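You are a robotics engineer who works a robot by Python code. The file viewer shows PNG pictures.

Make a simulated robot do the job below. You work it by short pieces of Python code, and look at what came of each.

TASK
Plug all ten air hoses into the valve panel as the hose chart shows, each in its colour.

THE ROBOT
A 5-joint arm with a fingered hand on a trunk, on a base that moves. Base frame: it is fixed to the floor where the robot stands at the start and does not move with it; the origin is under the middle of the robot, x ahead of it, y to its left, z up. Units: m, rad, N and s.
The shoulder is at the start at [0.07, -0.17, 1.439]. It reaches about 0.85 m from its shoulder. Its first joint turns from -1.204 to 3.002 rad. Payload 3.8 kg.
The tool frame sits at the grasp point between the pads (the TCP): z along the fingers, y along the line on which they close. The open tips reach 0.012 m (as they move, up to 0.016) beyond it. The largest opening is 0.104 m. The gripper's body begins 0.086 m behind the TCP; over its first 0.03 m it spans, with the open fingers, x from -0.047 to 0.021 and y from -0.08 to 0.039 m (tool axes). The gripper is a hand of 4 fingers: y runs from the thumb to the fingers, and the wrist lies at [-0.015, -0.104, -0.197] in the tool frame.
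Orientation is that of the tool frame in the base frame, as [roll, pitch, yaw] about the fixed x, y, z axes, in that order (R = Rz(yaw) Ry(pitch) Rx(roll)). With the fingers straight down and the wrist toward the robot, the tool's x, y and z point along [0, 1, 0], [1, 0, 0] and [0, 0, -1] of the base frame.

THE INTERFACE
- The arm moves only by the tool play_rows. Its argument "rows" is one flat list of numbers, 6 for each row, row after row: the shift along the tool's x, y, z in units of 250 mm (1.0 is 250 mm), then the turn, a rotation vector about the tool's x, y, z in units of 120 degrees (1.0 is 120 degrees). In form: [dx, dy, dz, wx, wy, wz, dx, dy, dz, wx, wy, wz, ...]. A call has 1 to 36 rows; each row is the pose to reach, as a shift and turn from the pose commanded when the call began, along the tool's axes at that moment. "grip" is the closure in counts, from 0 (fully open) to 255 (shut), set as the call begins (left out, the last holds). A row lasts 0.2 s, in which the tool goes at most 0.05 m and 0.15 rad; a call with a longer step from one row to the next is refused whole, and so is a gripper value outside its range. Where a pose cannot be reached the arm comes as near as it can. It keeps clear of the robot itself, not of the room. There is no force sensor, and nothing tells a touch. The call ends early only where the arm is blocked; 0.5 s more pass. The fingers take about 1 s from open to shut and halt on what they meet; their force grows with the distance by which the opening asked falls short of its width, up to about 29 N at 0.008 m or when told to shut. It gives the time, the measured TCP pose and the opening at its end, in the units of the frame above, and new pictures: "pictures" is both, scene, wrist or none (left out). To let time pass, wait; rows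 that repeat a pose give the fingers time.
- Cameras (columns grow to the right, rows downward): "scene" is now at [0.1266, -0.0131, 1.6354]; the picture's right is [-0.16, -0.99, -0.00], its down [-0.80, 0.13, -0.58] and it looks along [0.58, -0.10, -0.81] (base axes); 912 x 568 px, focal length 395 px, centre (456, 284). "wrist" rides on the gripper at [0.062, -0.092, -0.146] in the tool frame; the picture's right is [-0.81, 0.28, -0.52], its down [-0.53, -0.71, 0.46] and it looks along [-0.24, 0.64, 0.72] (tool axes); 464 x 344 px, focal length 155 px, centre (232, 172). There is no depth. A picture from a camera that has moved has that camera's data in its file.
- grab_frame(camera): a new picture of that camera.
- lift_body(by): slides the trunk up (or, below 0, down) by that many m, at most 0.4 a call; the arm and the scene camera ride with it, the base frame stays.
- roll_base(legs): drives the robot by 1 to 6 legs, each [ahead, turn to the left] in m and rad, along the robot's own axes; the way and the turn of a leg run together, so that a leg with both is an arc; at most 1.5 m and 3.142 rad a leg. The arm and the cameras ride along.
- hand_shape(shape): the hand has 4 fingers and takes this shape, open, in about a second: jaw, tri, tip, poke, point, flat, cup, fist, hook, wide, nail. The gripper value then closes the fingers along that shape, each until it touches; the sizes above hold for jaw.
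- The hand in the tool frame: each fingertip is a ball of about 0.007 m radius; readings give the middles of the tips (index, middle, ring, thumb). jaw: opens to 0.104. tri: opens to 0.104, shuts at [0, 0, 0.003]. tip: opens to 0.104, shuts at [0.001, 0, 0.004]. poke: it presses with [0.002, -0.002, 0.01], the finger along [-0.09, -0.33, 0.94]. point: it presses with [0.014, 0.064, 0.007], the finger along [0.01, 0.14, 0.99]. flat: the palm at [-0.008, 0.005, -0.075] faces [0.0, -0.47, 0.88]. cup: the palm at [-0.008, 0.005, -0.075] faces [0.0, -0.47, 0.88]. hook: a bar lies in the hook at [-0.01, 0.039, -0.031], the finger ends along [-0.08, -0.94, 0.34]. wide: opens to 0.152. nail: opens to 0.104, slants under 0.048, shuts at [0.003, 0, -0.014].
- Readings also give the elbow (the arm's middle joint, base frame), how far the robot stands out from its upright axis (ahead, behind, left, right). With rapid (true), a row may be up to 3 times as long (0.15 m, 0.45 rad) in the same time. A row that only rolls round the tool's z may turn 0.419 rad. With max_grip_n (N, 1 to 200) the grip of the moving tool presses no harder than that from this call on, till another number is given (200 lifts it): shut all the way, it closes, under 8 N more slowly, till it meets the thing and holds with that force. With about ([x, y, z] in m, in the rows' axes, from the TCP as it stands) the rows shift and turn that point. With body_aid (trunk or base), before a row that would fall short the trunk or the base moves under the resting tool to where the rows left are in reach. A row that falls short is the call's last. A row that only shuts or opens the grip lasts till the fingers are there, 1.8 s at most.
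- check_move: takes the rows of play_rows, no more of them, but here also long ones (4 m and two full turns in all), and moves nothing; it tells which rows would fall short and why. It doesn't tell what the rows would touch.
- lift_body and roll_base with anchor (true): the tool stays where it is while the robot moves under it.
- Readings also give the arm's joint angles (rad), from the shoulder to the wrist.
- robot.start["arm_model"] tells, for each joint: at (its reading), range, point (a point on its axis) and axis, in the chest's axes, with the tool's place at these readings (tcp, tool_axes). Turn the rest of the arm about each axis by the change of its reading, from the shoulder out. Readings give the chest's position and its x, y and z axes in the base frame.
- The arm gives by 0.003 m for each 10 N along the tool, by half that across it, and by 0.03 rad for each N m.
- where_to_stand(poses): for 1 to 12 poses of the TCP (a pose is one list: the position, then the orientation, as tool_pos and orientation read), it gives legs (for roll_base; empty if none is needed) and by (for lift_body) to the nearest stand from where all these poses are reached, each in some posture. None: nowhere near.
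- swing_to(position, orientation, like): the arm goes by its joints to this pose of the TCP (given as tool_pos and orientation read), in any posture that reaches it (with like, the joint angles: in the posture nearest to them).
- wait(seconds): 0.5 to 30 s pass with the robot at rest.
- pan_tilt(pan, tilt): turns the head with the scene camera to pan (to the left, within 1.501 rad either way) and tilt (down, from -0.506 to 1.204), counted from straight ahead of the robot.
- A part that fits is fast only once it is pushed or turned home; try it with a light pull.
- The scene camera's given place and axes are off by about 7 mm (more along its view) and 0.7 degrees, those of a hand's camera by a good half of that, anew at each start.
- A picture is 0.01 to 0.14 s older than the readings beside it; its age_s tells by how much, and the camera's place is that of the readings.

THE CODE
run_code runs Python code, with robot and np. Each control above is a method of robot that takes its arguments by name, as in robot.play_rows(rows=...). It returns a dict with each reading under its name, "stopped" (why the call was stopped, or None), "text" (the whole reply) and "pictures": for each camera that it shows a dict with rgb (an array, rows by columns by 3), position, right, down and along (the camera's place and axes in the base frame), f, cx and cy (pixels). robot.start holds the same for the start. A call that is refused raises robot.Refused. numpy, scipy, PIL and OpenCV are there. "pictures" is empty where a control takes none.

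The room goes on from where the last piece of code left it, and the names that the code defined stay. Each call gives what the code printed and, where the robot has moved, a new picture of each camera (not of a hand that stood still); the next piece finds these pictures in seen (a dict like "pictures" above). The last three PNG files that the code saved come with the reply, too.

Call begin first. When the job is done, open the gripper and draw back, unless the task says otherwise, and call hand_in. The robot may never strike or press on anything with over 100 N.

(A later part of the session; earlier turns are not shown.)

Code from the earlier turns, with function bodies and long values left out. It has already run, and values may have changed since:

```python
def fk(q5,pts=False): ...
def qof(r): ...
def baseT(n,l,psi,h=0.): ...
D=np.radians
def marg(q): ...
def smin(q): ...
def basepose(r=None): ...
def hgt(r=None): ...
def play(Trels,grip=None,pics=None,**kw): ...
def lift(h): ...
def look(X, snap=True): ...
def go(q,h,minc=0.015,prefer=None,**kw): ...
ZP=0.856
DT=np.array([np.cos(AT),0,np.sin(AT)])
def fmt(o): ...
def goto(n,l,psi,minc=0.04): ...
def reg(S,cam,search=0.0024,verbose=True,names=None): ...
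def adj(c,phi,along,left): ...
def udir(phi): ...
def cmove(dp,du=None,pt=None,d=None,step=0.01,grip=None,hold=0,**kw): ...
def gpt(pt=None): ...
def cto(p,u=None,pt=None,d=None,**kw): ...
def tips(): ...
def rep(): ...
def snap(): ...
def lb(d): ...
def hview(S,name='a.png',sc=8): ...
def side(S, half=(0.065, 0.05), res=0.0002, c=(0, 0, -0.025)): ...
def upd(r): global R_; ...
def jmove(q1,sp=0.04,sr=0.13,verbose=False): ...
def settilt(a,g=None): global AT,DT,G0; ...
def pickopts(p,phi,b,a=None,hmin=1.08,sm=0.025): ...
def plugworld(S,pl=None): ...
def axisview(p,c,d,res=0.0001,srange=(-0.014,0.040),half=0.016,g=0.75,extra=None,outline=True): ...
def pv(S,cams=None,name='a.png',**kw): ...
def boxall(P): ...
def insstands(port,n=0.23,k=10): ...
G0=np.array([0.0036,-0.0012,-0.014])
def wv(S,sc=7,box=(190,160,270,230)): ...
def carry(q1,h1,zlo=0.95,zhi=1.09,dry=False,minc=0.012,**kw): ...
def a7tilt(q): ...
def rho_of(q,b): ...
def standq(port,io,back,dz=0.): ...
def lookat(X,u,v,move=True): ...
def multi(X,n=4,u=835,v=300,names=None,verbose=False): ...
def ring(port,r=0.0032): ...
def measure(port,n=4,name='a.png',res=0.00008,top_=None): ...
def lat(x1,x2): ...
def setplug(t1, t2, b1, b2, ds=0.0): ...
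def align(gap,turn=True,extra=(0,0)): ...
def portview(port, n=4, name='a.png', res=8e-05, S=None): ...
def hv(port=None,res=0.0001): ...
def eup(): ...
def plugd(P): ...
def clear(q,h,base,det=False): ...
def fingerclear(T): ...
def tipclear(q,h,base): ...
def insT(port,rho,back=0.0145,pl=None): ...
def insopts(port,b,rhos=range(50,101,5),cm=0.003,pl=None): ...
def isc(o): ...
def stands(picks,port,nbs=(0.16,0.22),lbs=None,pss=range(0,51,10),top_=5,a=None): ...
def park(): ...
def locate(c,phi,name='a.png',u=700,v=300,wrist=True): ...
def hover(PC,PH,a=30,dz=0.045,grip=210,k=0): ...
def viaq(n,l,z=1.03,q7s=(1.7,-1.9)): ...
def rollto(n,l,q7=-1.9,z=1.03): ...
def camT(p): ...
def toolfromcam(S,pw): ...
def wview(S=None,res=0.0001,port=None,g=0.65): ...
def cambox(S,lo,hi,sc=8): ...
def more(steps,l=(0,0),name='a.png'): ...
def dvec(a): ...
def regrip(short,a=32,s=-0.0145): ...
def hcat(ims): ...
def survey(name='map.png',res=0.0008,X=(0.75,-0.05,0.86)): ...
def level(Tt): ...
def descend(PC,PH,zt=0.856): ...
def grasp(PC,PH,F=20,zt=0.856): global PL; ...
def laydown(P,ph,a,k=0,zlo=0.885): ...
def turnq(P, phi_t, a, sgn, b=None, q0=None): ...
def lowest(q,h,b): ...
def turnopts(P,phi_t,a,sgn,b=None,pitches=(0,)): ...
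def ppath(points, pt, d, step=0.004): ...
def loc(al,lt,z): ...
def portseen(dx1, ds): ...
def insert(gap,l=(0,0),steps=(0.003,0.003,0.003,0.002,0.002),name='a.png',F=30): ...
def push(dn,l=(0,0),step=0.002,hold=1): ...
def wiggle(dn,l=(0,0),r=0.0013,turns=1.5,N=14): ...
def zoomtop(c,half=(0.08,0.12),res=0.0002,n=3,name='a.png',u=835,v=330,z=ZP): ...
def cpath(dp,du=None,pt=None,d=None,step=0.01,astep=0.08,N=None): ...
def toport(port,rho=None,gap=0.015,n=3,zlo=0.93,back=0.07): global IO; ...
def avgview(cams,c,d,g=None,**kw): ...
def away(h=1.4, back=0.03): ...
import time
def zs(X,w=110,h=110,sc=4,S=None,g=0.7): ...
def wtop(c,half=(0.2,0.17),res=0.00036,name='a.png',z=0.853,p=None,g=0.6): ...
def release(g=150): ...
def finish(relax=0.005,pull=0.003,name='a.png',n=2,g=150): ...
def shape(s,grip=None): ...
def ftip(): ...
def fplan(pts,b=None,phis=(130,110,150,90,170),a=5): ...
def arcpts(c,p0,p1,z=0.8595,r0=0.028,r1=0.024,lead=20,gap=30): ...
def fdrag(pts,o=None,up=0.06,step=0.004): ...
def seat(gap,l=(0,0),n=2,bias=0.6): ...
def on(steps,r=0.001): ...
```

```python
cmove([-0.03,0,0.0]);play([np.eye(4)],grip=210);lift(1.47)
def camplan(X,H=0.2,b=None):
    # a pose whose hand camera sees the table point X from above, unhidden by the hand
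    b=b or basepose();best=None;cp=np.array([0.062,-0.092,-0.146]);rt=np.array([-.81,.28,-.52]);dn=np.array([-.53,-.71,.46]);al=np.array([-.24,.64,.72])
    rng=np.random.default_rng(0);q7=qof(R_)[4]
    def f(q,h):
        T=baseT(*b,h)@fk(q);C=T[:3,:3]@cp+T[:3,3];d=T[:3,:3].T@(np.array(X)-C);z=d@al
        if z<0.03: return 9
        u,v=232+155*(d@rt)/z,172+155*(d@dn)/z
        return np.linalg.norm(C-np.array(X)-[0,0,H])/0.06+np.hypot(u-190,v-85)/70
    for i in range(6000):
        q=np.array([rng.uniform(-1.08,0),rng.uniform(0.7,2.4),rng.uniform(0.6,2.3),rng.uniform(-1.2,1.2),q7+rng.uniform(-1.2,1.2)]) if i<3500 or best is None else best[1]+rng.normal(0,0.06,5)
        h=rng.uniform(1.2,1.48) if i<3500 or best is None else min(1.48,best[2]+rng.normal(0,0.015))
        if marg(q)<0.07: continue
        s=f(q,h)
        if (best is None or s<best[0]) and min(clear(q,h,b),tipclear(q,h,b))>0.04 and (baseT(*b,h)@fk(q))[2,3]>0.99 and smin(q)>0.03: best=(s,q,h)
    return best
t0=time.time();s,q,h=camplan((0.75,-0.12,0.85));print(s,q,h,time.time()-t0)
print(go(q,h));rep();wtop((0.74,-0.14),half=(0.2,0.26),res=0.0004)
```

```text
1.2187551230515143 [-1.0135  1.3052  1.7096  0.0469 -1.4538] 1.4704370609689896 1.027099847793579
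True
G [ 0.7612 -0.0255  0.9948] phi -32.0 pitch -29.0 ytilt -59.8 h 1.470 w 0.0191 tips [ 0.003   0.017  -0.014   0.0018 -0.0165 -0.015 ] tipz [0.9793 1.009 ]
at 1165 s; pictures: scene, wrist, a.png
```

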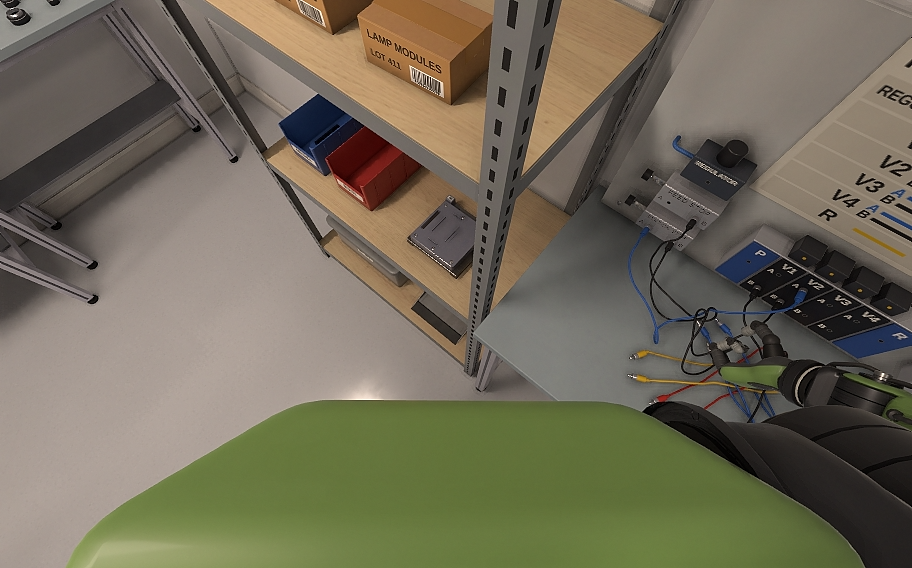

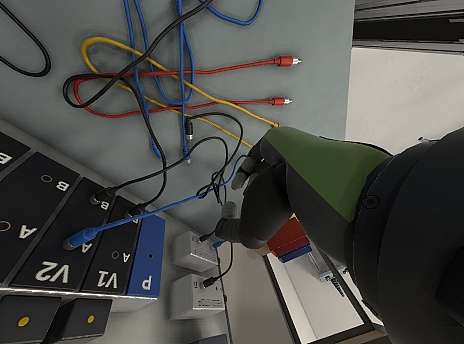

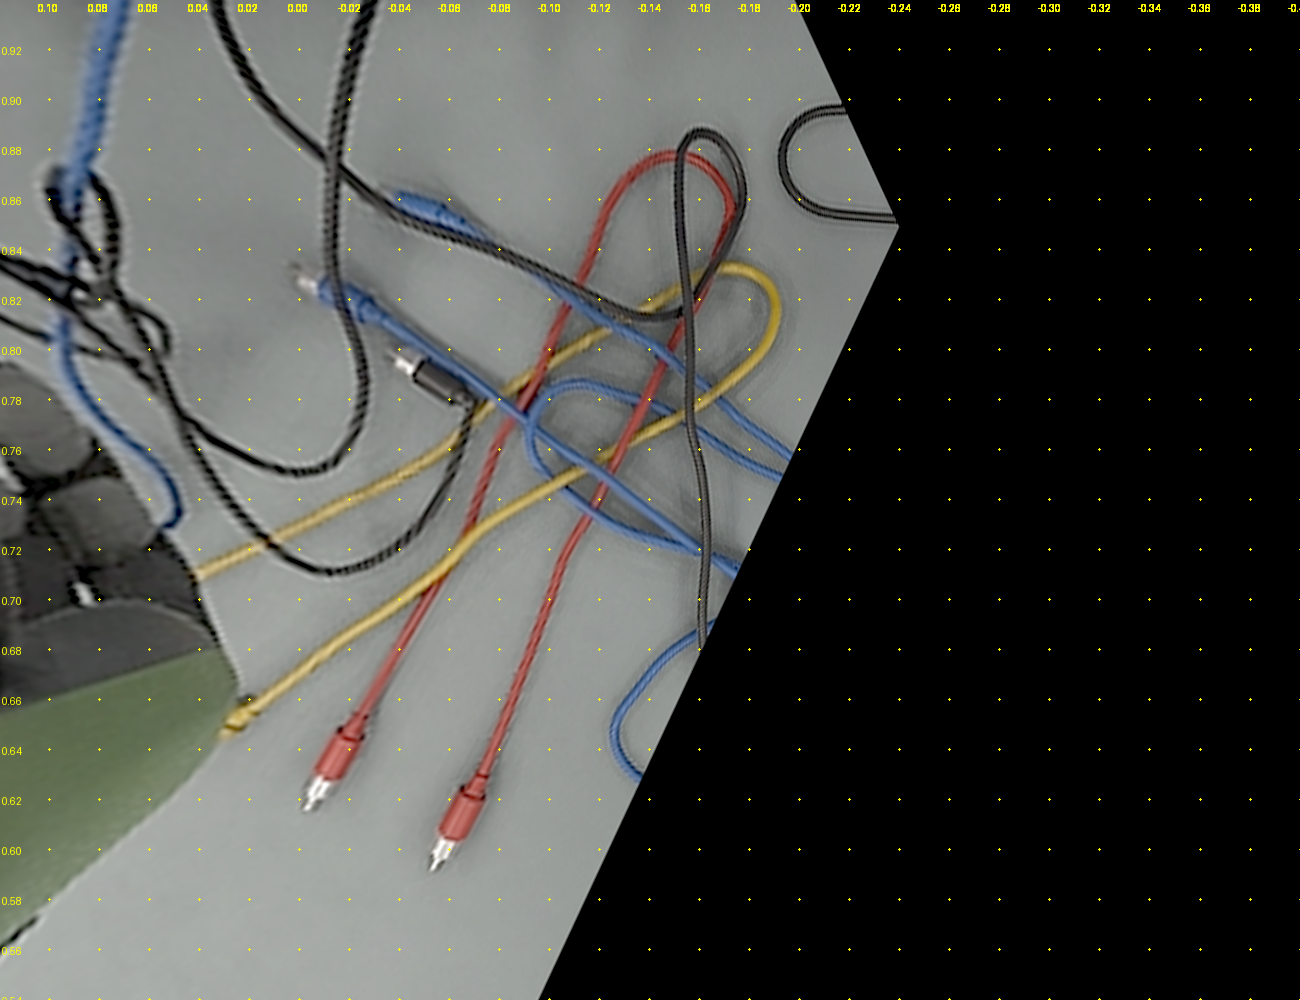

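```python
for ph in (30,40,50):
    print('lay',ph)
    res=stands([((0.852,-0.47,ZP),92,10),((0.64,-0.44,ZP),ph,10)],None,nbs=(0.17,0.22),lbs=np.arange(-0.6,0.01,0.05),pss=range(0,61,10),top_=2)
    res=stands([((0.64,-0.44,ZP),ph+180,30)],None,nbs=(0.17,0.22),lbs=np.arange(-0.7,-0.2,0.05),pss=range(20,81,10),top_=2)
```

```text
lay 30
8.21 n 0.22 l -0.10 psi 10 | q=[-0.87  2.18  1.4   0.23  2.4 ] h=1.111 c=0.043 m=0.283 s=0.088 | q=[-0.4   0.72  2.03 -1.36  1.66] h=1.316 c=0.048 m=0.484 s=0.055 || 
8.14 n 0.22 l -0.15 psi 20 | q=[-0.93  1.95  1.49  0.02  2.3 ] h=1.195 c=0.043 m=0.224 s=0.096 | q=[-0.58  0.83  2.15 -1.46  1.96] h=1.307 c=0.048 m=0.363 s=0.059 || 
8.46 n 0.22 l -0.70 psi 70 | q=[-0.82  2.09  1.71  0.83  1.72] h=1.124 c=0.042 m=0.331 s=0.097 || 
8.41 n 0.22 l -0.60 psi 60 | q=[-0.91  2.14  1.8   0.8   1.56] h=1.153 c=0.042 m=0.237 s=0.107 || 
lay 40
8.19 n 0.22 l -0.15 psi 10 | q=[-0.86  2.27  1.54  0.11  2.48] h=1.112 c=0.043 m=0.29 s=0.093 | q=[-0.39  0.67  2.18 -1.43  1.49] h=1.284 c=0.048 m=0.329 s=0.053 || 
8.08 n 0.22 l -0.10 psi 10 | q=[-0.87  2.18  1.4   0.23  2.4 ] h=1.111 c=0.043 m=0.283 s=0.088 | q=[-0.44  0.7   1.92 -1.13  1.53] h=1.349 c=0.048 m=0.589 s=0.042 || 
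8.46 n 0.22 l -0.70 psi 70 | q=[-0.81  2.18  1.67  0.99  1.66] h=1.098 c=0.042 m=0.34 s=0.084 || 
8.37 n 0.22 l -0.60 psi 60 | q=[-0.93  2.24  1.76  0.92  1.48] h=1.138 c=0.042 m=0.227 s=0.1 || 
lay 50
7.98 n 0.22 l -0.20 psi 20 | q=[-0.93  2.05  1.62 -0.11  2.4 ] h=1.189 c=0.043 m=0.217 s=0.096 | q=[-0.62  0.85  2.27 -1.34  1.73] h=1.284 c=0.048 m=0.245 s=0.045 || 
7.91 n 0.22 l -0.10 psi 10 | q=[-0.87  2.18  1.4   0.23  2.4 ] h=1.111 c=0.043 m=0.283 s=0.088 | q=[-0.41  0.62  1.71 -0.83  1.32] h=1.406 c=0.048 m=0.738 s=0.025 || 
8.27 n 0.22 l -0.60 psi 60 | q=[-0.95  2.34  1.72  1.01  1.38] h=1.129 c=0.042 m=0.202 s=0.093 || 
8.00 n 0.17 l -0.60 psi 60 | q=[-0.98  2.33  1.52  1.19  1.36] h=1.117 c=0.042 m=0.173 s=0.088 ||
at 1165 s; pictures: none, as the robot has not moved
```

```python
for ph in (10,-10,-25):
    print('lay',ph)
    res=stands([((0.852,-0.47,ZP),92,10),((0.62,-0.43,ZP),ph,10),((0.62,-0.43,ZP),ph+180,30)],None,nbs=(0.17,0.22),lbs=np.arange(-0.5,0.01,0.05),pss=range(0,51,5),top_=3)
```

```text
lay 10
lay -10
lay -25
at 1165 s; pictures: none, as the robot has not moved
```

```python
def dirs(P,bb,a):
    return [ph for ph in range(-120,240,10) if pickopts(np.array([P[0],P[1],ZP]),D(ph),bb,D(a))]
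for bb in [(0.22,-0.1,10),(0.22,-0.15,20),(0.22,-0.15,30),(0.22,-0.2,30),(0.22,-0.25,30),(0.22,-0.3,35)]:
    b_=(bb[0],bb[1],D(bb[2]));print(bb,'first',bool(pickopts(np.array([0.852,-0.47,ZP]),D(92),b_,D(10))),'PB',[o['rho'] for o in insopts('PB',b_)])
    for P in [(0.62,-0.43),(0.70,-0.46)]:
        print('   ',P,'a10',dirs(P,b_,10));print('   ',P,'a30',dirs(P,b_,30))
```

```text
(0.22, -0.1, 10) first True PB [50, 55, 60]
    (0.62, -0.43) a10 [10, 20, 30, 40, 50, 60, 70, 80, 90, 100, 110, 120, 130, 140, 150]
    (0.62, -0.43) a30 [60, 70, 80, 90, 100, 110, 120, 130, 140, 150]
    (0.7, -0.46) a10 [10, 20, 30, 40, 70, 80, 90, 100, 110, 120, 130, 140, 150, 160, 170, 180]
    (0.7, -0.46) a30 [-120, 0, 10, 20, 30, 40, 50, 60, 70, 80, 90, 100, 110, 120, 130, 140]
(0.22, -0.15, 20) first True PB [55, 60, 65, 70, 75, 80]
    (0.62, -0.43) a10 [10, 20, 30, 40, 90, 100, 110, 120, 130, 140]
    (0.62, -0.43) a30 [70, 80, 90, 100, 110, 120, 130, 140]
    (0.7, -0.46) a10 [0, 10, 20, 30, 40, 50, 60, 70, 80, 90, 100, 110, 120, 130, 140, 150, 160]
    (0.7, -0.46) a30 [-100, 0, 10, 20, 60, 70, 80, 90, 100, 110, 120, 130, 140, 150, 160]
(0.22, -0.15, 30) first True PB [60, 65, 70, 75, 80, 85, 90, 95, 100]
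    (0.62, -0.43) a10 [-20, -10, 0, 10, 20, 30, 100, 110, 120, 130]
    (0.62, -0.43) a30 [90, 100, 110, 120]
    (0.7, -0.46) a10 [-10, 0, 10, 20, 30, 40, 80, 90, 100, 110, 120, 130, 140, 150]
    (0.7, -0.46) a30 [-30, -20, -10, 0, 10, 80, 90, 100, 110, 120, 130, 140]
(0.22, -0.2, 30) first True PB [60, 65, 70, 75, 80, 85, 90, 95, 100]
    (0.62, -0.43) a10 [10, 20, 30, 40, 100, 110, 120, 130]
    (0.62, -0.43) a30 [90, 100, 110, 120, 130]
    (0.7, -0.46) a10 [-30, -20, -10, 0, 10, 20, 30, 40, 50, 90, 100, 110, 120, 130, 140, 150]
    (0.7, -0.46) a30 [0, 10, 20, 80, 90, 100, 110, 120, 130, 140, 150]
(0.22, -0.25, 30) first True PB [60, 65, 70, 75, 80, 85, 90, 95, 100]
    (0.62, -0.43) a10 [100, 110, 120, 130, 140]
    (0.62, -0.43) a30 [90, 100, 110, 120, 130]
    (0.7, -0.46) a10 [20, 30, 40, 50, 60, 90, 100, 110, 120, 130, 140, 150, 160]
    (0.7, -0.46) a30 [10, 20, 80, 90, 100, 110, 120, 130, 140, 150, 160]
(0.22, -0.3, 35) first True PB [60, 65, 70, 75, 80, 85, 90, 95]
    (0.62, -0.43) a10 [110, 120, 130, 140]
    (0.62, -0.43) a30 [90, 100, 110, 120, 130, 140]
    (0.7, -0.46) a10 [-40, 30, 40, 50, 60, 100, 110, 120, 130, 140, 150, 160]
    (0.7, -0.46) a30 [90, 100, 110, 120, 130, 140, 150, 160]
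at 1165 s; pictures: none, as the robot has not moved
```

```python
lift(1.48);rollto(0.70,0.0,q7=1.4,z=1.04);print(park());print(goto(0.215,-0.2,30))
zoomtop((0.75,-0.38),half=(0.2,0.19),res=0.0004,u=456,v=330)
```

```text
via [-1.05  1.4   2.1  -0.6   0.  ] h 1.47 [0.7004 0.0052 1.0139] tilt 29
True
t=1188 base n 0.234 l -0.201 psi 37.2 h 1.420 q [-0.7    1.288  2.087 -0.284  1.386] tcp [ 0.7463 -0.213   1.0314] w 0.0191 out [0.45, 0.272, 0.309, 0.57]
True
at 1192 s; pictures: scene, wrist, a.png
```

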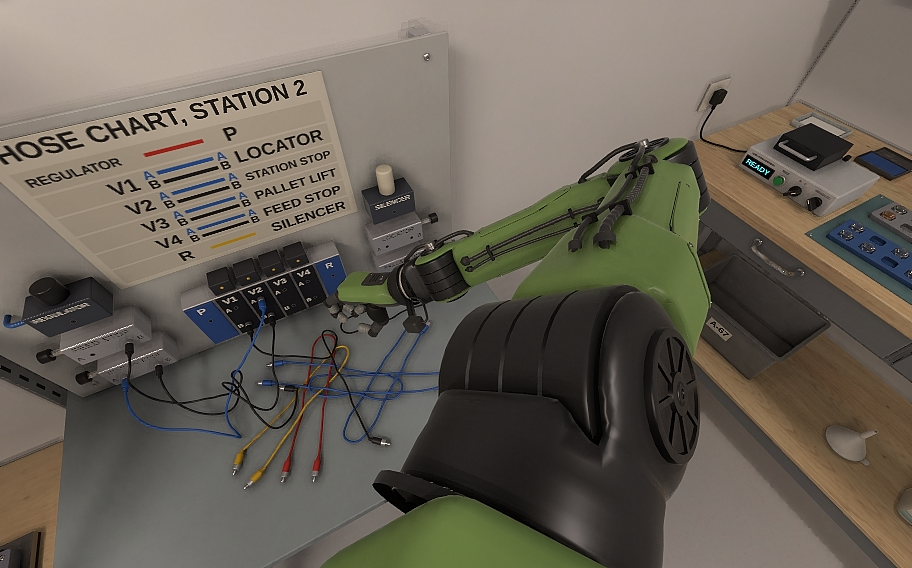

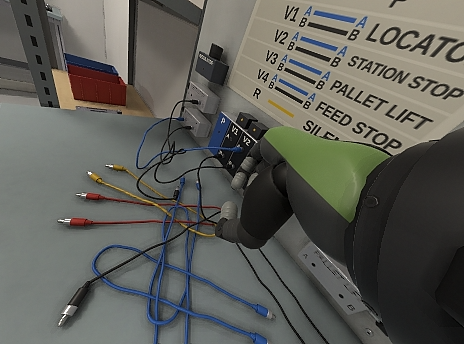

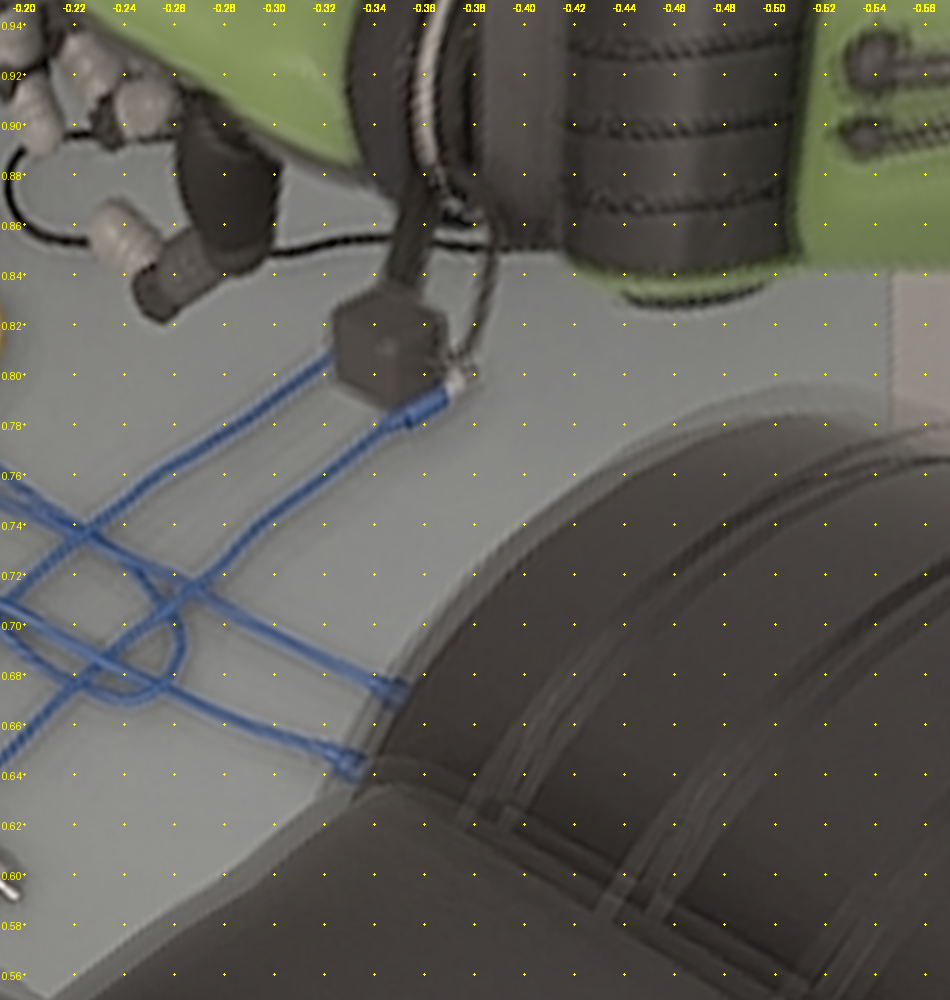

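```python
b=basepose();goto(b[0],b[1],30);b=basepose()
print('a10',dirs((0.71,-0.46),b,10));print('a30',dirs((0.71,-0.46),b,30))
PC=np.array([0.852,-0.47,ZP]);PH=92;settilt(10);o=pickopts(PC,D(PH),b)[0];print(fmt(o))
print(carry(o['q'],o['h']+0.09,zlo=0.94,zhi=1.2));locate(PC,-88,'a.png',u=456,v=330)
wtop((0.86,-0.46),half=(0.07,0.08),res=0.00025,z=ZP,name='b.png')
```

```text
t=1193 base n 0.235 l -0.202 psi 29.9 h 1.419 q [-0.7    1.29   2.086 -0.283  1.388] tcp [ 0.742  -0.2776  1.0312] w 0.0191 out [0.45, 0.272, 0.309, 0.57]
a10 [-30, -20, -10, 0, 10, 20, 30, 40, 50, 90, 100, 110, 120, 130, 140, 150]
a30 [0, 10, 80, 90, 100, 110, 120, 130, 140, 150]
q=[-0.94  1.68  1.57 -0.16  2.17] h=1.263 c=0.043 m=0.213 s=0.08
NOTE: ["out of reach, approached as far as the arm can: row 4 (row 4: the arm can't take that pose from this posture; short by 0.02 m and 0.052 rad)"]
jmove off: at [-0.836  1.506  1.792 -0.211  1.826] wanted [-0.9388  1.6768  1.5732 -0.1625  2.1696] dh 0.001
True
at 1199 s; pictures: scene, wrist, a.png, b.png
```

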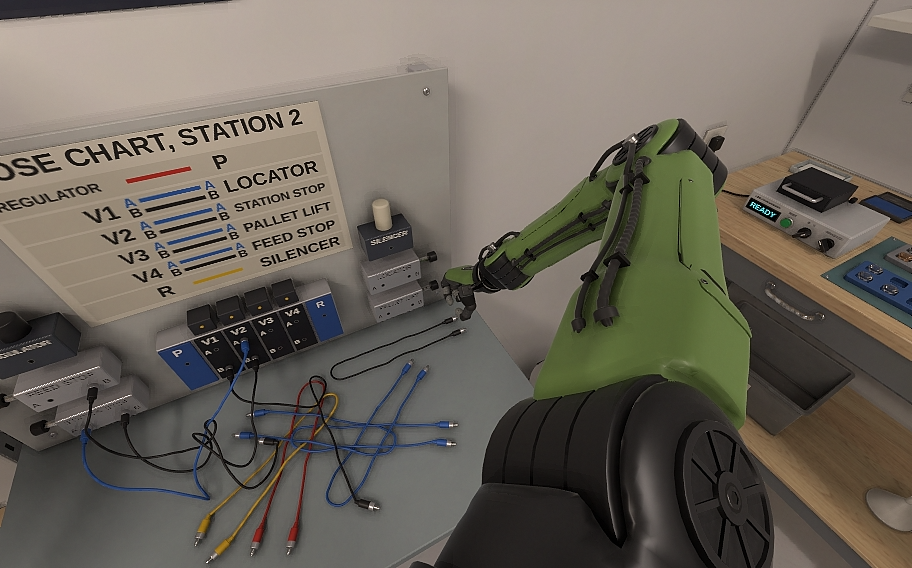

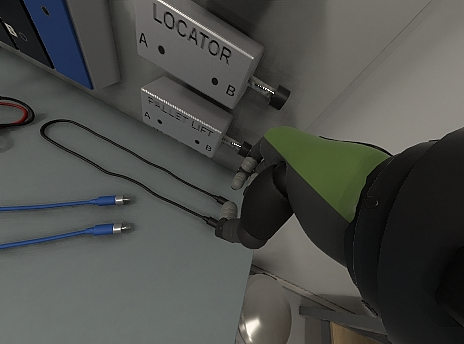

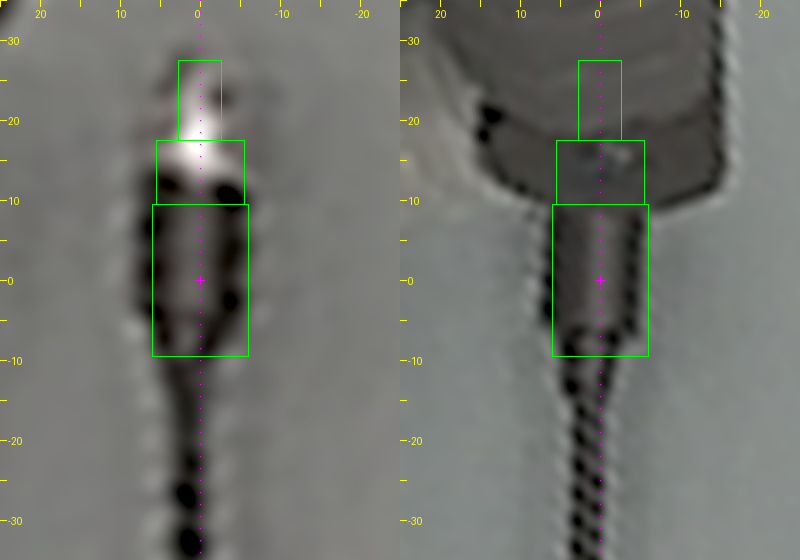

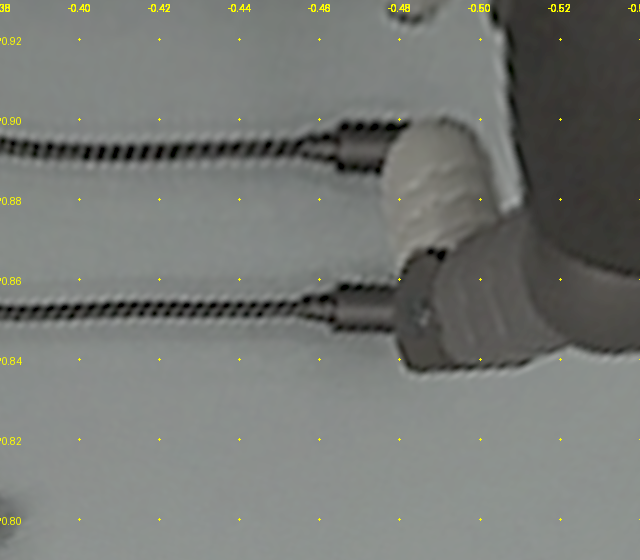

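```python
PC=adj(PC,-88,2,0.8);PH=91;hover(PC,PH,a=10);ok=grasp(PC,PH,F=15);print(ok)
settilt(10);oo=pickopts(np.array([0.71,-0.46,ZP]),D(-28),basepose());print([fmt(o) for o in oo]);q0=qof(R_);q=oo[0]['q']
for t in np.linspace(0,1,9):
    T=baseT(*basepose(),hgt())@fk(q0+(q-q0)*t);print(np.round((T@np.r_[G0,1])[:3],3),np.round(T[:3,:3]@DT,2),round(smin(q0+(q-q0)*t),3))
```

```text
q=[-0.94  1.68  1.57 -0.17  2.18] h=1.265 c=0.043 m=0.209 s=0.079
G [ 0.8539 -0.4725  0.8575] phi 90.9 pitch 0.2 ytilt 0.1 h 1.262 w 0.0188 tips [ 0.0035  0.0164 -0.0139  0.0031 -0.0174 -0.0158] tipz [0.8574 0.8592]
G [ 0.8542 -0.4712  0.8576] phi 90.9 pitch 0.2 ytilt 0.1 h 1.262 w 0.0090 tips [ 0.0047  0.0103 -0.0137  0.0031 -0.0131 -0.015 ] tipz [0.8575 0.8585]
G [ 0.8523 -0.4711  0.8883] phi 91.0 pitch 0.3 ytilt 0.0 h 1.294 w 0.0067 tips [ 0.004   0.0098 -0.014   0.0031 -0.0131 -0.015 ] tipz [0.8884 0.8892]
True
['q=[-0.08  0.49  1.41 -1.79  2.56] h=1.421 c=0.048 m=0.216 s=0.042']
[ 0.851 -0.471  0.888] [-0.02  1.    0.  ] 0.08
[ 0.873 -0.518  0.893] [0.27 0.96 0.04] 0.051
[ 0.878 -0.561  0.889] [0.53 0.84 0.11] 0.019
[ 0.867 -0.595  0.874] [0.73 0.65 0.18] 0.014
[ 0.843 -0.612  0.848] [0.88 0.42 0.24] 0.044
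[ 0.812 -0.607  0.814] [0.96 0.16 0.25] 0.063
[ 0.778 -0.579  0.779] [ 0.97 -0.09  0.21] 0.065
[ 0.743 -0.529  0.748] [ 0.94 -0.31  0.12] 0.056
[ 0.71  -0.46   0.729] [ 0.88 -0.47 -0.  ] 0.042
at 1206 s; pictures: scene, wrist, a.png
```

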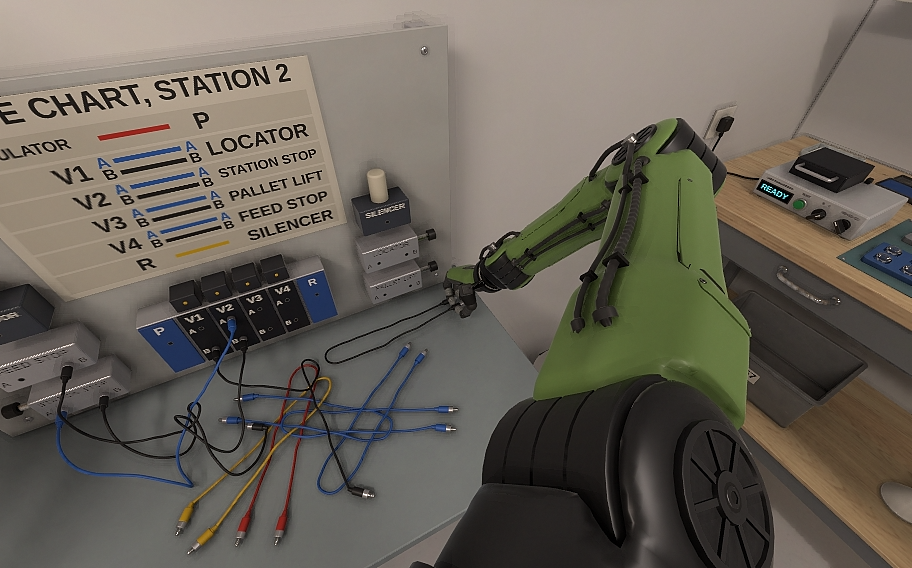

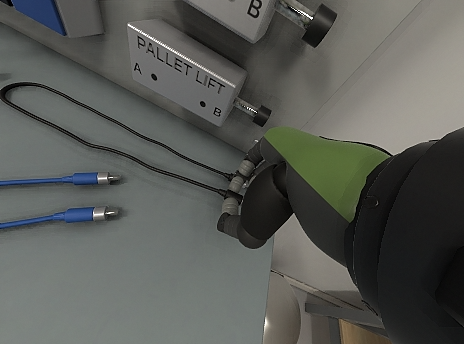

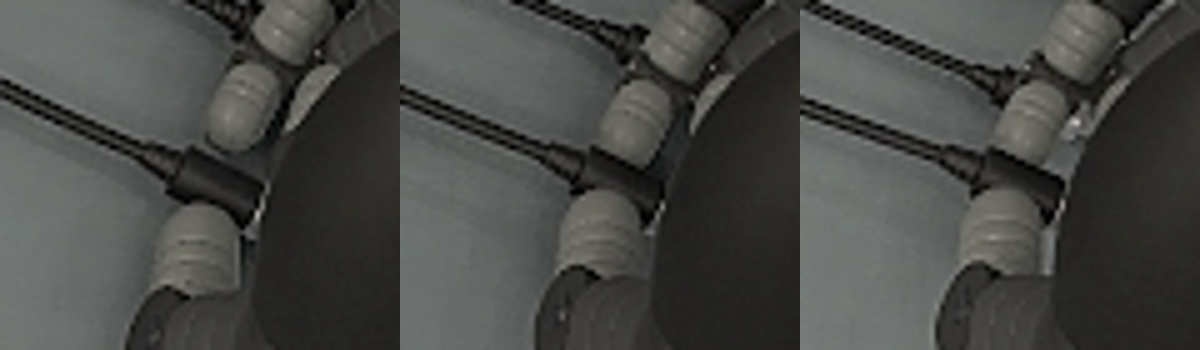

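```python
b=basepose();W=[]
for P,ph in[((0.76,-0.45),95),((0.73,-0.44),48),((0.715,-0.45),10),((0.71,-0.46),-28)]:
    oo=pickopts(np.array([*P,ZP]),D(ph),b);print(ph,[fmt(o) for o in oo])
    if oo: W.append(oo[0])
q0=qof(R_)
for o in W:
    print([tuple(np.round((baseT(*b,0)@fk(q0+(o['q']-q0)*t)@np.r_[G0,1])[:2],2)) for t in (0.25,.5,.75)]);q0=o['q']
lb(0.03)
for o in W[:-1]: print(carry(o['q'],min(1.48,o['h']+0.06),zlo=0.895,zhi=1.0,sp=0.025,sr=0.1))
laydown((0.71,-0.46),-28,10,zlo=0.885);lift(1.48);wtop((0.75,-0.43),half=(0.17,0.13),res=0.0004,z=ZP)
```

```text
95 ['q=[-0.89  1.37  1.75 -0.31  1.82] h=1.317 c=0.048 m=0.262 s=0.062']
48 ['q=[-0.55  0.81  1.88 -1.13  1.82] h=1.359 c=0.048 m=0.604 s=0.042']
10 ['q=[-0.36  0.68  1.9  -1.69  2.17] h=1.342 c=0.048 m=0.314 s=0.06']
-28 ['q=[-0.08  0.49  1.41 -1.79  2.56] h=1.421 c=0.048 m=0.216 s=0.042']
[(np.float64(0.83), np.float64(-0.47)), (np.float64(0.8), np.float64(-0.47)), (np.float64(0.78), np.float64(-0.46))]
[(np.float64(0.76), np.float64(-0.46)), (np.float64(0.76), np.float64(-0.46)), (np.float64(0.75), np.float64(-0.46))]
[(np.float64(0.73), np.float64(-0.44)), (np.float64(0.73), np.float64(-0.45)), (np.float64(0.72), np.float64(-0.45))]
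[(np.float64(0.72), np.float64(-0.46)), (np.float64(0.72), np.float64(-0.46)), (np.float64(0.72), np.float64(-0.46))]
True
True
True
G [ 0.7089 -0.4593  0.8609] phi -28.1 pitch -0.1 ytilt 0.1 h 1.423 w 0.0066 tips [ 0.003   0.01   -0.0145  0.0027 -0.0116 -0.0159] tipz [0.8613 0.8626]
at 1224 s; pictures: scene, wrist, a.png
```

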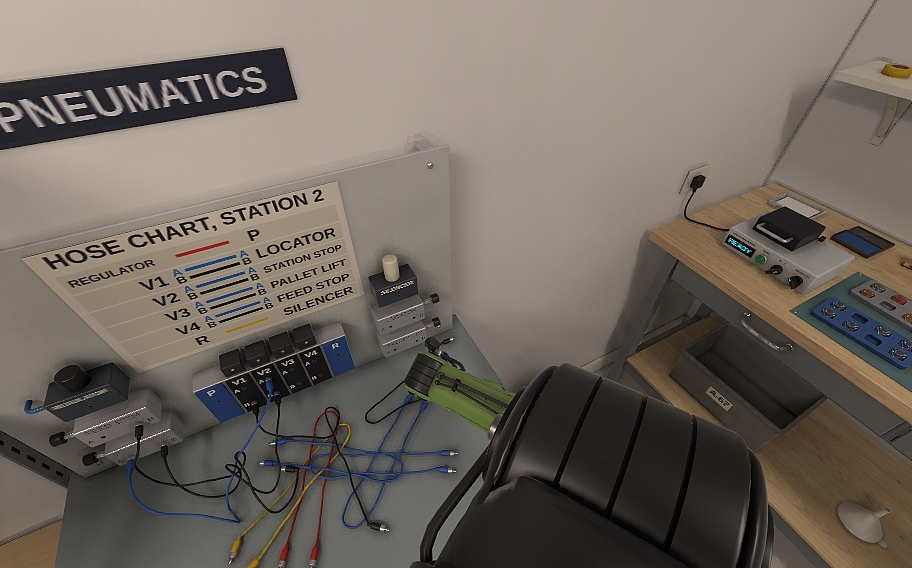

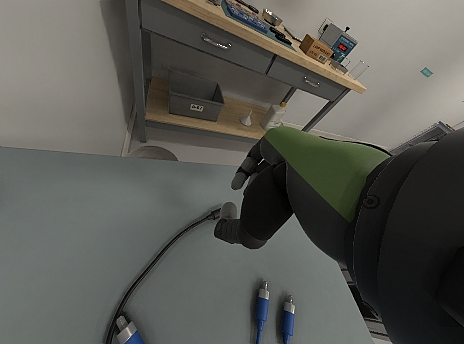

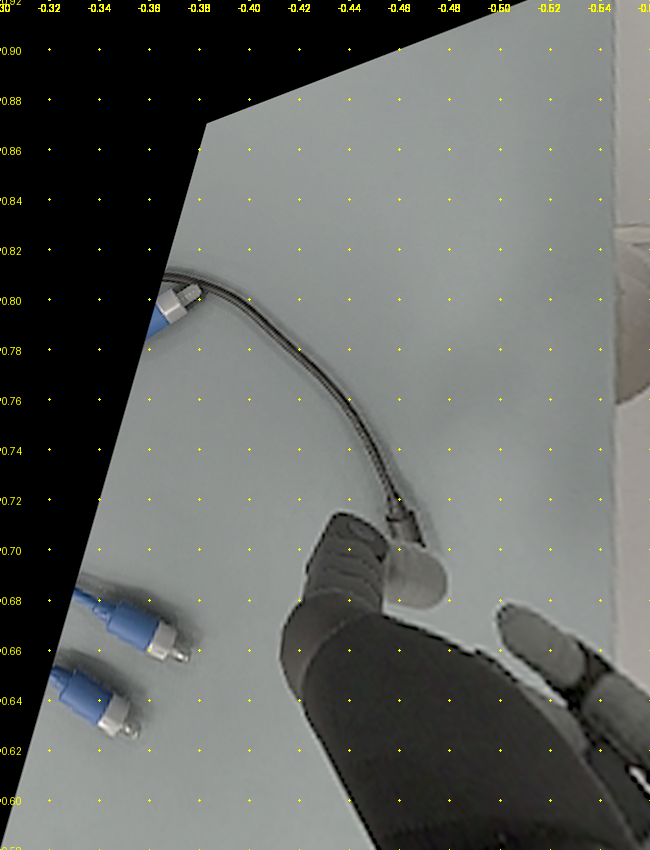

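```python
settilt(30)
res=stands([((0.705,-0.463,ZP),195)],None,nbs=(0.17,0.22),lbs=np.arange(-0.65,-0.1,0.05),pss=range(10,71,5),top_=4)
print([(round(r[1][0],2),round(r[1][1],2),round(np.degrees(r[1][2])),round(r[2][0]['m'],2)) for r in sorted(res,key=lambda r:-r[1][1])[:8]])
res=stands([((0.705,-0.463,ZP),195)],'PB',nbs=(0.17,0.22),lbs=np.arange(-0.5,-0.1,0.05),pss=range(10,71,5),top_=4)
```

```text
8.46 n 0.22 l -0.65 psi 60 | q=[-0.8   2.06  1.65  0.86  1.78] h=1.115 c=0.042 m=0.354 s=0.094 || 
8.46 n 0.22 l -0.60 psi 55 | q=[-0.83  2.09  1.67  0.87  1.71] h=1.124 c=0.042 m=0.321 s=0.097 || 
8.46 n 0.22 l -0.55 psi 50 | q=[-0.87  2.11  1.67  0.9   1.64] h=1.132 c=0.042 m=0.284 s=0.099 || 
8.44 n 0.22 l -0.50 psi 45 | q=[-0.91  2.14  1.65  0.94  1.57] h=1.138 c=0.042 m=0.246 s=0.101 || 
[(0.22, np.float64(-0.3), 25, 0.1), (0.17, np.float64(-0.3), 30, 0.09), (0.22, np.float64(-0.35), 30, 0.13), (0.17, np.float64(-0.35), 35, 0.11), (0.22, np.float64(-0.4), 35, 0.17), (0.17, np.float64(-0.4), 40, 0.13), (0.22, np.float64(-0.45), 40, 0.21), (0.17, np.float64(-0.45), 45, 0.16)]
8.31 n 0.22 l -0.45 psi 40 | q=[-0.94  2.17  1.62  1.    1.5 ] h=1.142 c=0.042 m=0.208 s=0.101 || rho=90 q=[-0.59  1.86  1.79  0.16 -1.54] h=1.128 c=0.033 fc=0.05 vis=9.968 m=0.567 s=0.102
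8.10 n 0.22 l -0.40 psi 35 | q=[-0.98  2.21  1.58  1.06  1.43] h=1.143 c=0.042 m=0.17 s=0.101 || rho=90 q=[-0.57  1.9   1.75  0.27 -1.56] h=1.111 c=0.033 fc=0.05 vis=10.721 m=0.586 s=0.096
7.90 n 0.22 l -0.35 psi 30 | q=[-1.02  2.26  1.51  1.14  1.36] h=1.142 c=0.042 m=0.134 s=0.099 || rho=85 q=[-0.6   2.01  1.7   0.35 -1.55] h=1.104 c=0.031 fc=0.05 vis=9.547 m=0.552 s=0.09
7.86 n 0.17 l -0.45 psi 45 | q=[-0.99  2.09  1.4   1.16  1.48] h=1.145 c=0.042 m=0.16 s=0.099 || rho=85 q=[-0.68  1.86  1.57  0.26 -1.55] h=1.157 c=0.031 fc=0.05 vis=7.318 m=0.474 s=0.099
at 1224 s; pictures: none, as the robot has not moved
```

```python
def goto2(n,l,psi):
    ok=goto(n,l,psi);b=basepose()
    if ok and abs(np.degrees(b[2])-psi)>1.5: ok=goto(b[0],b[1],psi)
    return ok
q=np.array([-0.2,0.8,1.6,-1.5,2.3]);print(go(q,1.48));rep();print(park());print(goto2(0.222,-0.38,33))
PC=np.array([0.705,-0.463,ZP]);PH=195;oo=pickopts(PC,D(PH),basepose());print([fmt(o) for o in oo])
o=oo[0];print(carry(o['q'],o['h']+0.13,zlo=0.96,zhi=1.25));locate(PC,PH,'a.png',u=456,v=400)
```

```text
True
G [ 0.8187 -0.5199  1.0162] phi 1.6 pitch -8.0 ytilt 3.6 h 1.480 w 0.0196 tips [ 0.003   0.0167 -0.013   0.0036 -0.0179 -0.0153] tipz [1.0162 1.0164]
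True
t=1238 base n 0.216 l -0.385 psi 31.0 h 1.420 q [-0.7    1.304  2.098 -0.298  1.407] tcp [ 0.7264 -0.4485  1.0366] w 0.0196 out [0.451, 0.272, 0.309, 0.572]
t=1239 base n 0.218 l -0.382 psi 33.1 h 1.421 q [-0.7    1.304  2.098 -0.298  1.407] tcp [ 0.7278 -0.4299  1.037 ] w 0.0196 out [0.452, 0.272, 0.309, 0.571]
True
['q=[-0.99  2.23  1.55  1.1   1.41] h=1.139 c=0.042 m=0.165 s=0.099']
True
at 1245 s; pictures: scene, wrist, a.png
```

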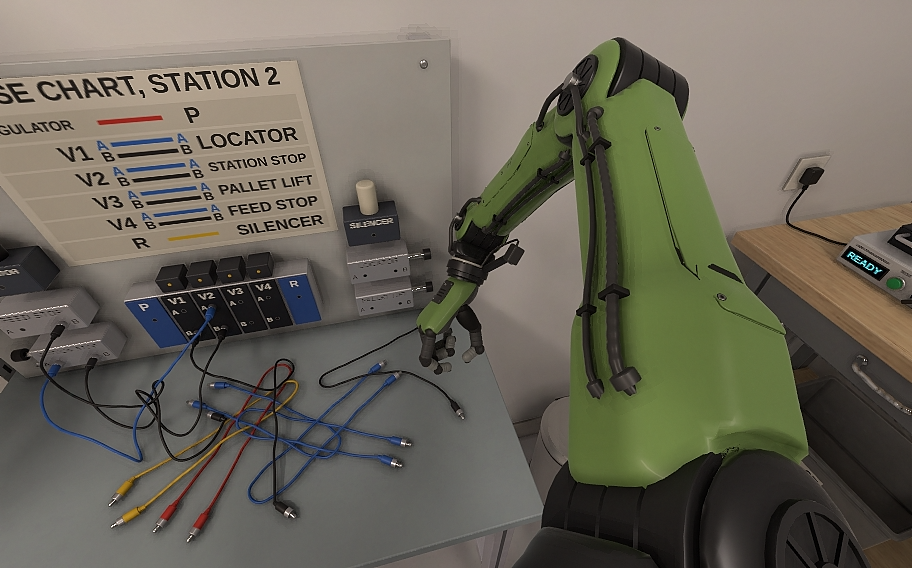

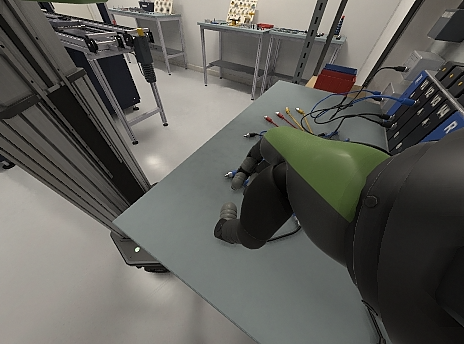

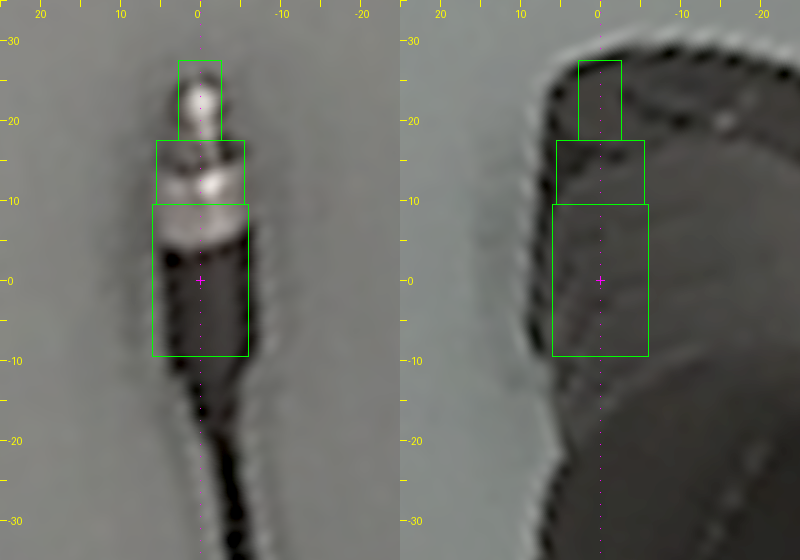

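```python
PC=adj(PC,PH,-3,-1.2);PH=197;hover(PC,PH);ok=grasp(PC,PH);print(ok)
def reachq(X,q7=None,b=None,tilt=35,hr=(1.3,1.48),wt=0.002,near=None):
    b=b or basepose();q7=qof(R_)[4] if q7 is None else q7;rng=np.random.default_rng(1);best=None
    for i in range(5000):
        if i<2500 or best is None: q=np.array([rng.uniform(-1.08,0.6),rng.uniform(0.5,2.45),rng.uniform(0.6,2.45),rng.uniform(-1.8,1.3),q7]);h=rng.uniform(*hr)
        else: q=best[1]+np.r_[rng.normal(0,0.05,4),0];h=np.clip(best[2]+rng.normal(0,0.015),*hr)
        if marg(q)<0.08: continue
        T=baseT(*b,h)@fk(q);G=(T@np.r_[G0,1])[:3];tz=np.degrees(np.arccos(-T[2,2]))
        s=np.linalg.norm(G-np.array(X))+wt*max(0,tz-tilt)+(0.01*np.abs(q-near).max() if near is not None else 0)
        if (best is None or s<best[0]) and smin(q)>0.03 and min(clear(q,h,b),tipclear(q,h,b))>0.03: best=(s,q,h,G,tz)
    print('reach',np.round(best[1],2),'h %.2f'%best[2],np.round(best[3],3),'tilt %.0f'%best[4]);return best[1],best[2]
for X in[(0.45,-0.36,1.25),(0.5,-0.38,1.33),(0.42,-0.4,1.15)]: reachq(X)
```

```text
q=[-0.98  2.26  1.54  1.14  1.41] h=1.131 c=0.044 m=0.176 s=0.095
G [ 0.7091 -0.4598  0.8583] phi -163.0 pitch -0.2 ytilt 0.1 h 1.129 w 0.0200 tips [ 0.003   0.0165 -0.0138  0.0036 -0.0179 -0.0153] tipz [0.8579 0.8594]
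G [ 0.7084 -0.4595  0.8582] phi -163.2 pitch -0.2 ytilt -0.0 h 1.128 w 0.0105 tips [ 0.0025  0.0113 -0.0142  0.0032 -0.0129 -0.0145] tipz [0.8579 0.8585]
G [ 0.7082 -0.4608  0.8873] phi -163.0 pitch 0.0 ytilt 0.3 h 1.158 w 0.0063 tips [ 0.0043  0.0092 -0.0137  0.003  -0.0118 -0.0146] tipz [0.8875 0.8875]
True
reach [0.04 2.01 2.43 1.06 1.41] h 1.30 [ 0.481 -0.378  1.258] tilt 29
reach [0.23 2.23 2.42 1.04 1.41] h 1.34 [ 0.5   -0.38   1.327] tilt 15
reach [-1.06  2.05  2.43  0.39  1.41] h 1.43 [ 0.427 -0.405  1.152] tilt 44
at 1255 s; pictures: scene, wrist, a.png
```

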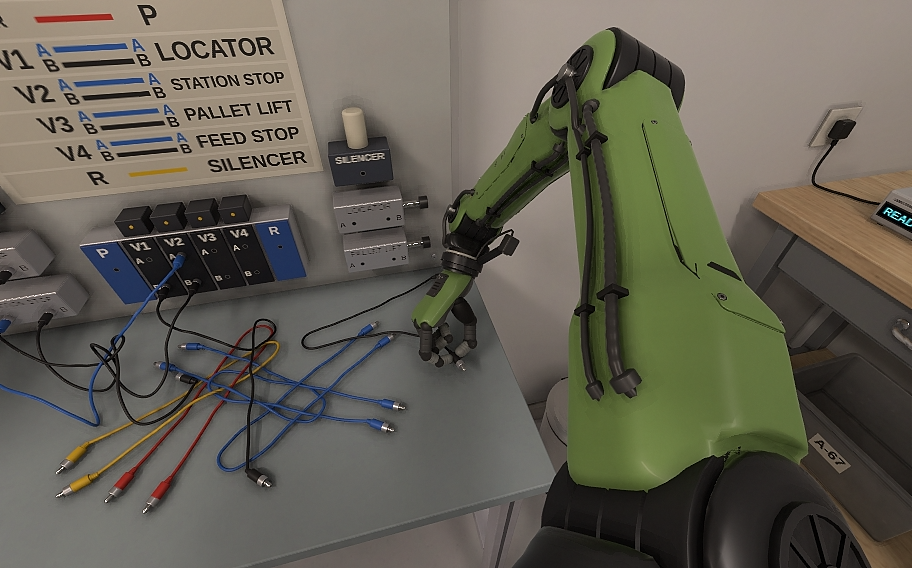

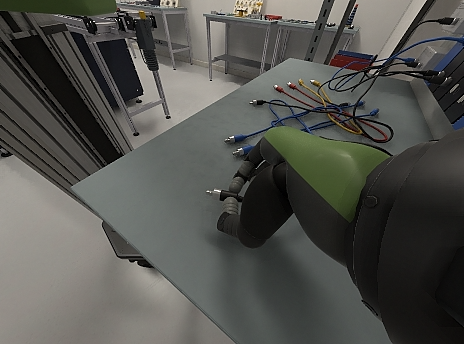

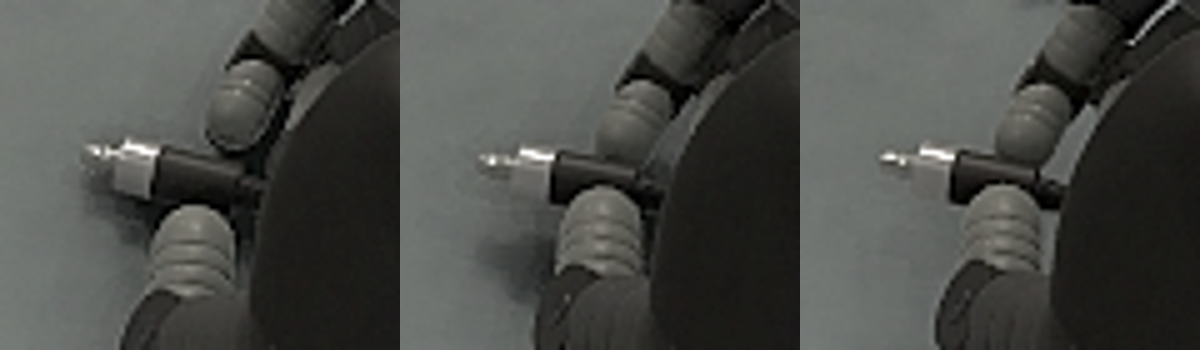

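```python
q,h=reachq((0.60,-0.44,1.47),hr=(1.47,1.48),near=qof(R_))
lift(1.25);q0=qof(R_);b=basepose()
print([tuple(np.round((baseT(*b,1.2)@fk(q0+(q-q0)*t)@np.r_[G0,1])[:3],2)) for t in (0,0.25,.5,.75,1)])
print(carry(q,1.25,zlo=0.95,zhi=1.3,sp=0.03,sr=0.11));rep();look((0.75,-0.44,0.95));i0=zs((0.78,-0.44,0.9),110,110,3)
lift(1.36);i1=zs((0.74,-0.44,0.9),110,110,3);hcat([i0,i1]).save('a.png')
```

```text
reach [-0.15  2.26  1.9   1.62  1.41] h 1.47 [ 0.601 -0.44   1.47 ] tilt 24
[(np.float64(0.71), np.float64(-0.46), np.float64(0.93)), (np.float64(0.7), np.float64(-0.43), np.float64(1.01)), (np.float64(0.67), np.float64(-0.42), np.float64(1.08)), (np.float64(0.64), np.float64(-0.43), np.float64(1.15)), (np.float64(0.6), np.float64(-0.44), np.float64(1.2))]
True
G [ 0.5963 -0.438   1.2502] phi -134.0 pitch -14.6 ytilt 18.9 h 1.252 w 0.0050 tips [ 0.0032  0.0085 -0.0127  0.0043 -0.0122 -0.0154] tipz [1.252  1.2481]
at 1262 s; pictures: scene, wrist, a.png
```

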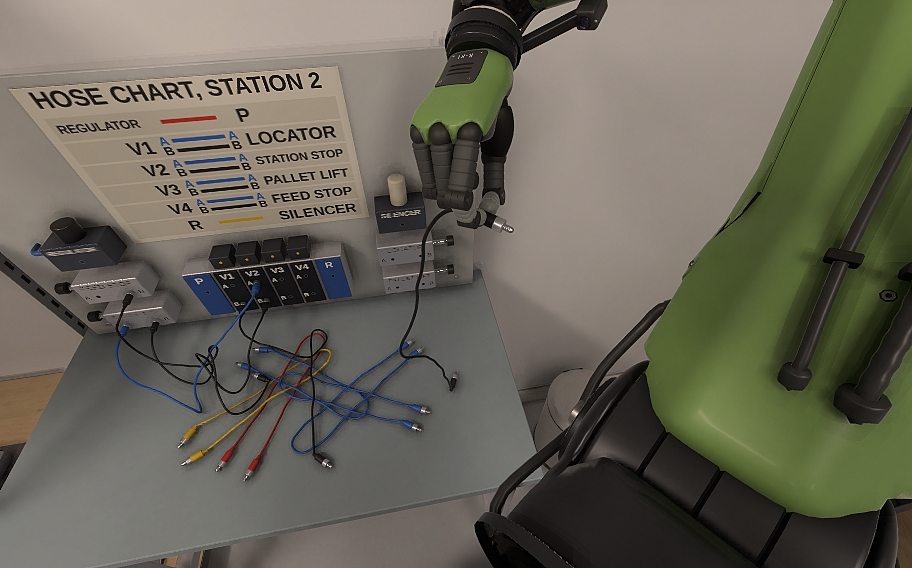

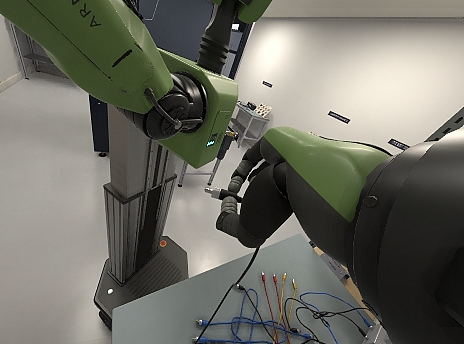

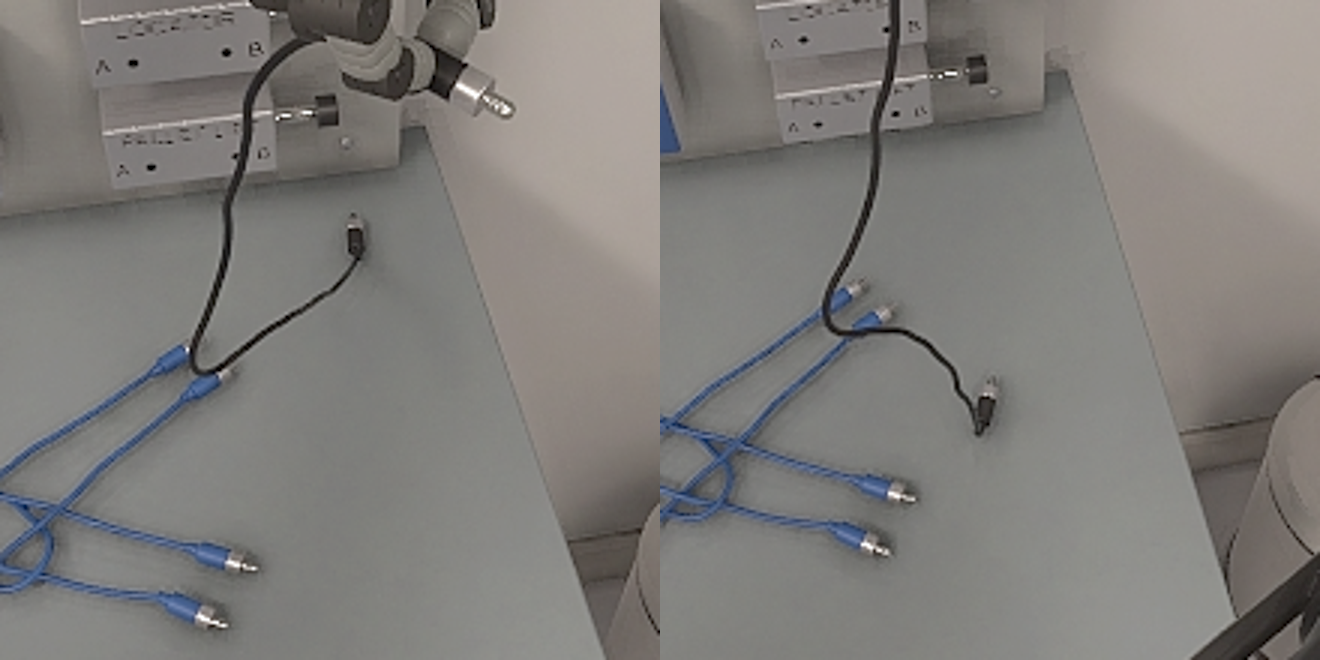

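```python
lift(1.48);upd(robot.wait(seconds=1.5));look((0.66,-0.44,0.9));i0=zs((0.66,-0.44,0.9),90,90,3)
lift(1.44);i1=zs((0.66,-0.44,0.9),90,90,3);hcat([i0,i1]).save('a.png')
```

```text
at 1270 s; pictures: scene, wrist, a.png
```

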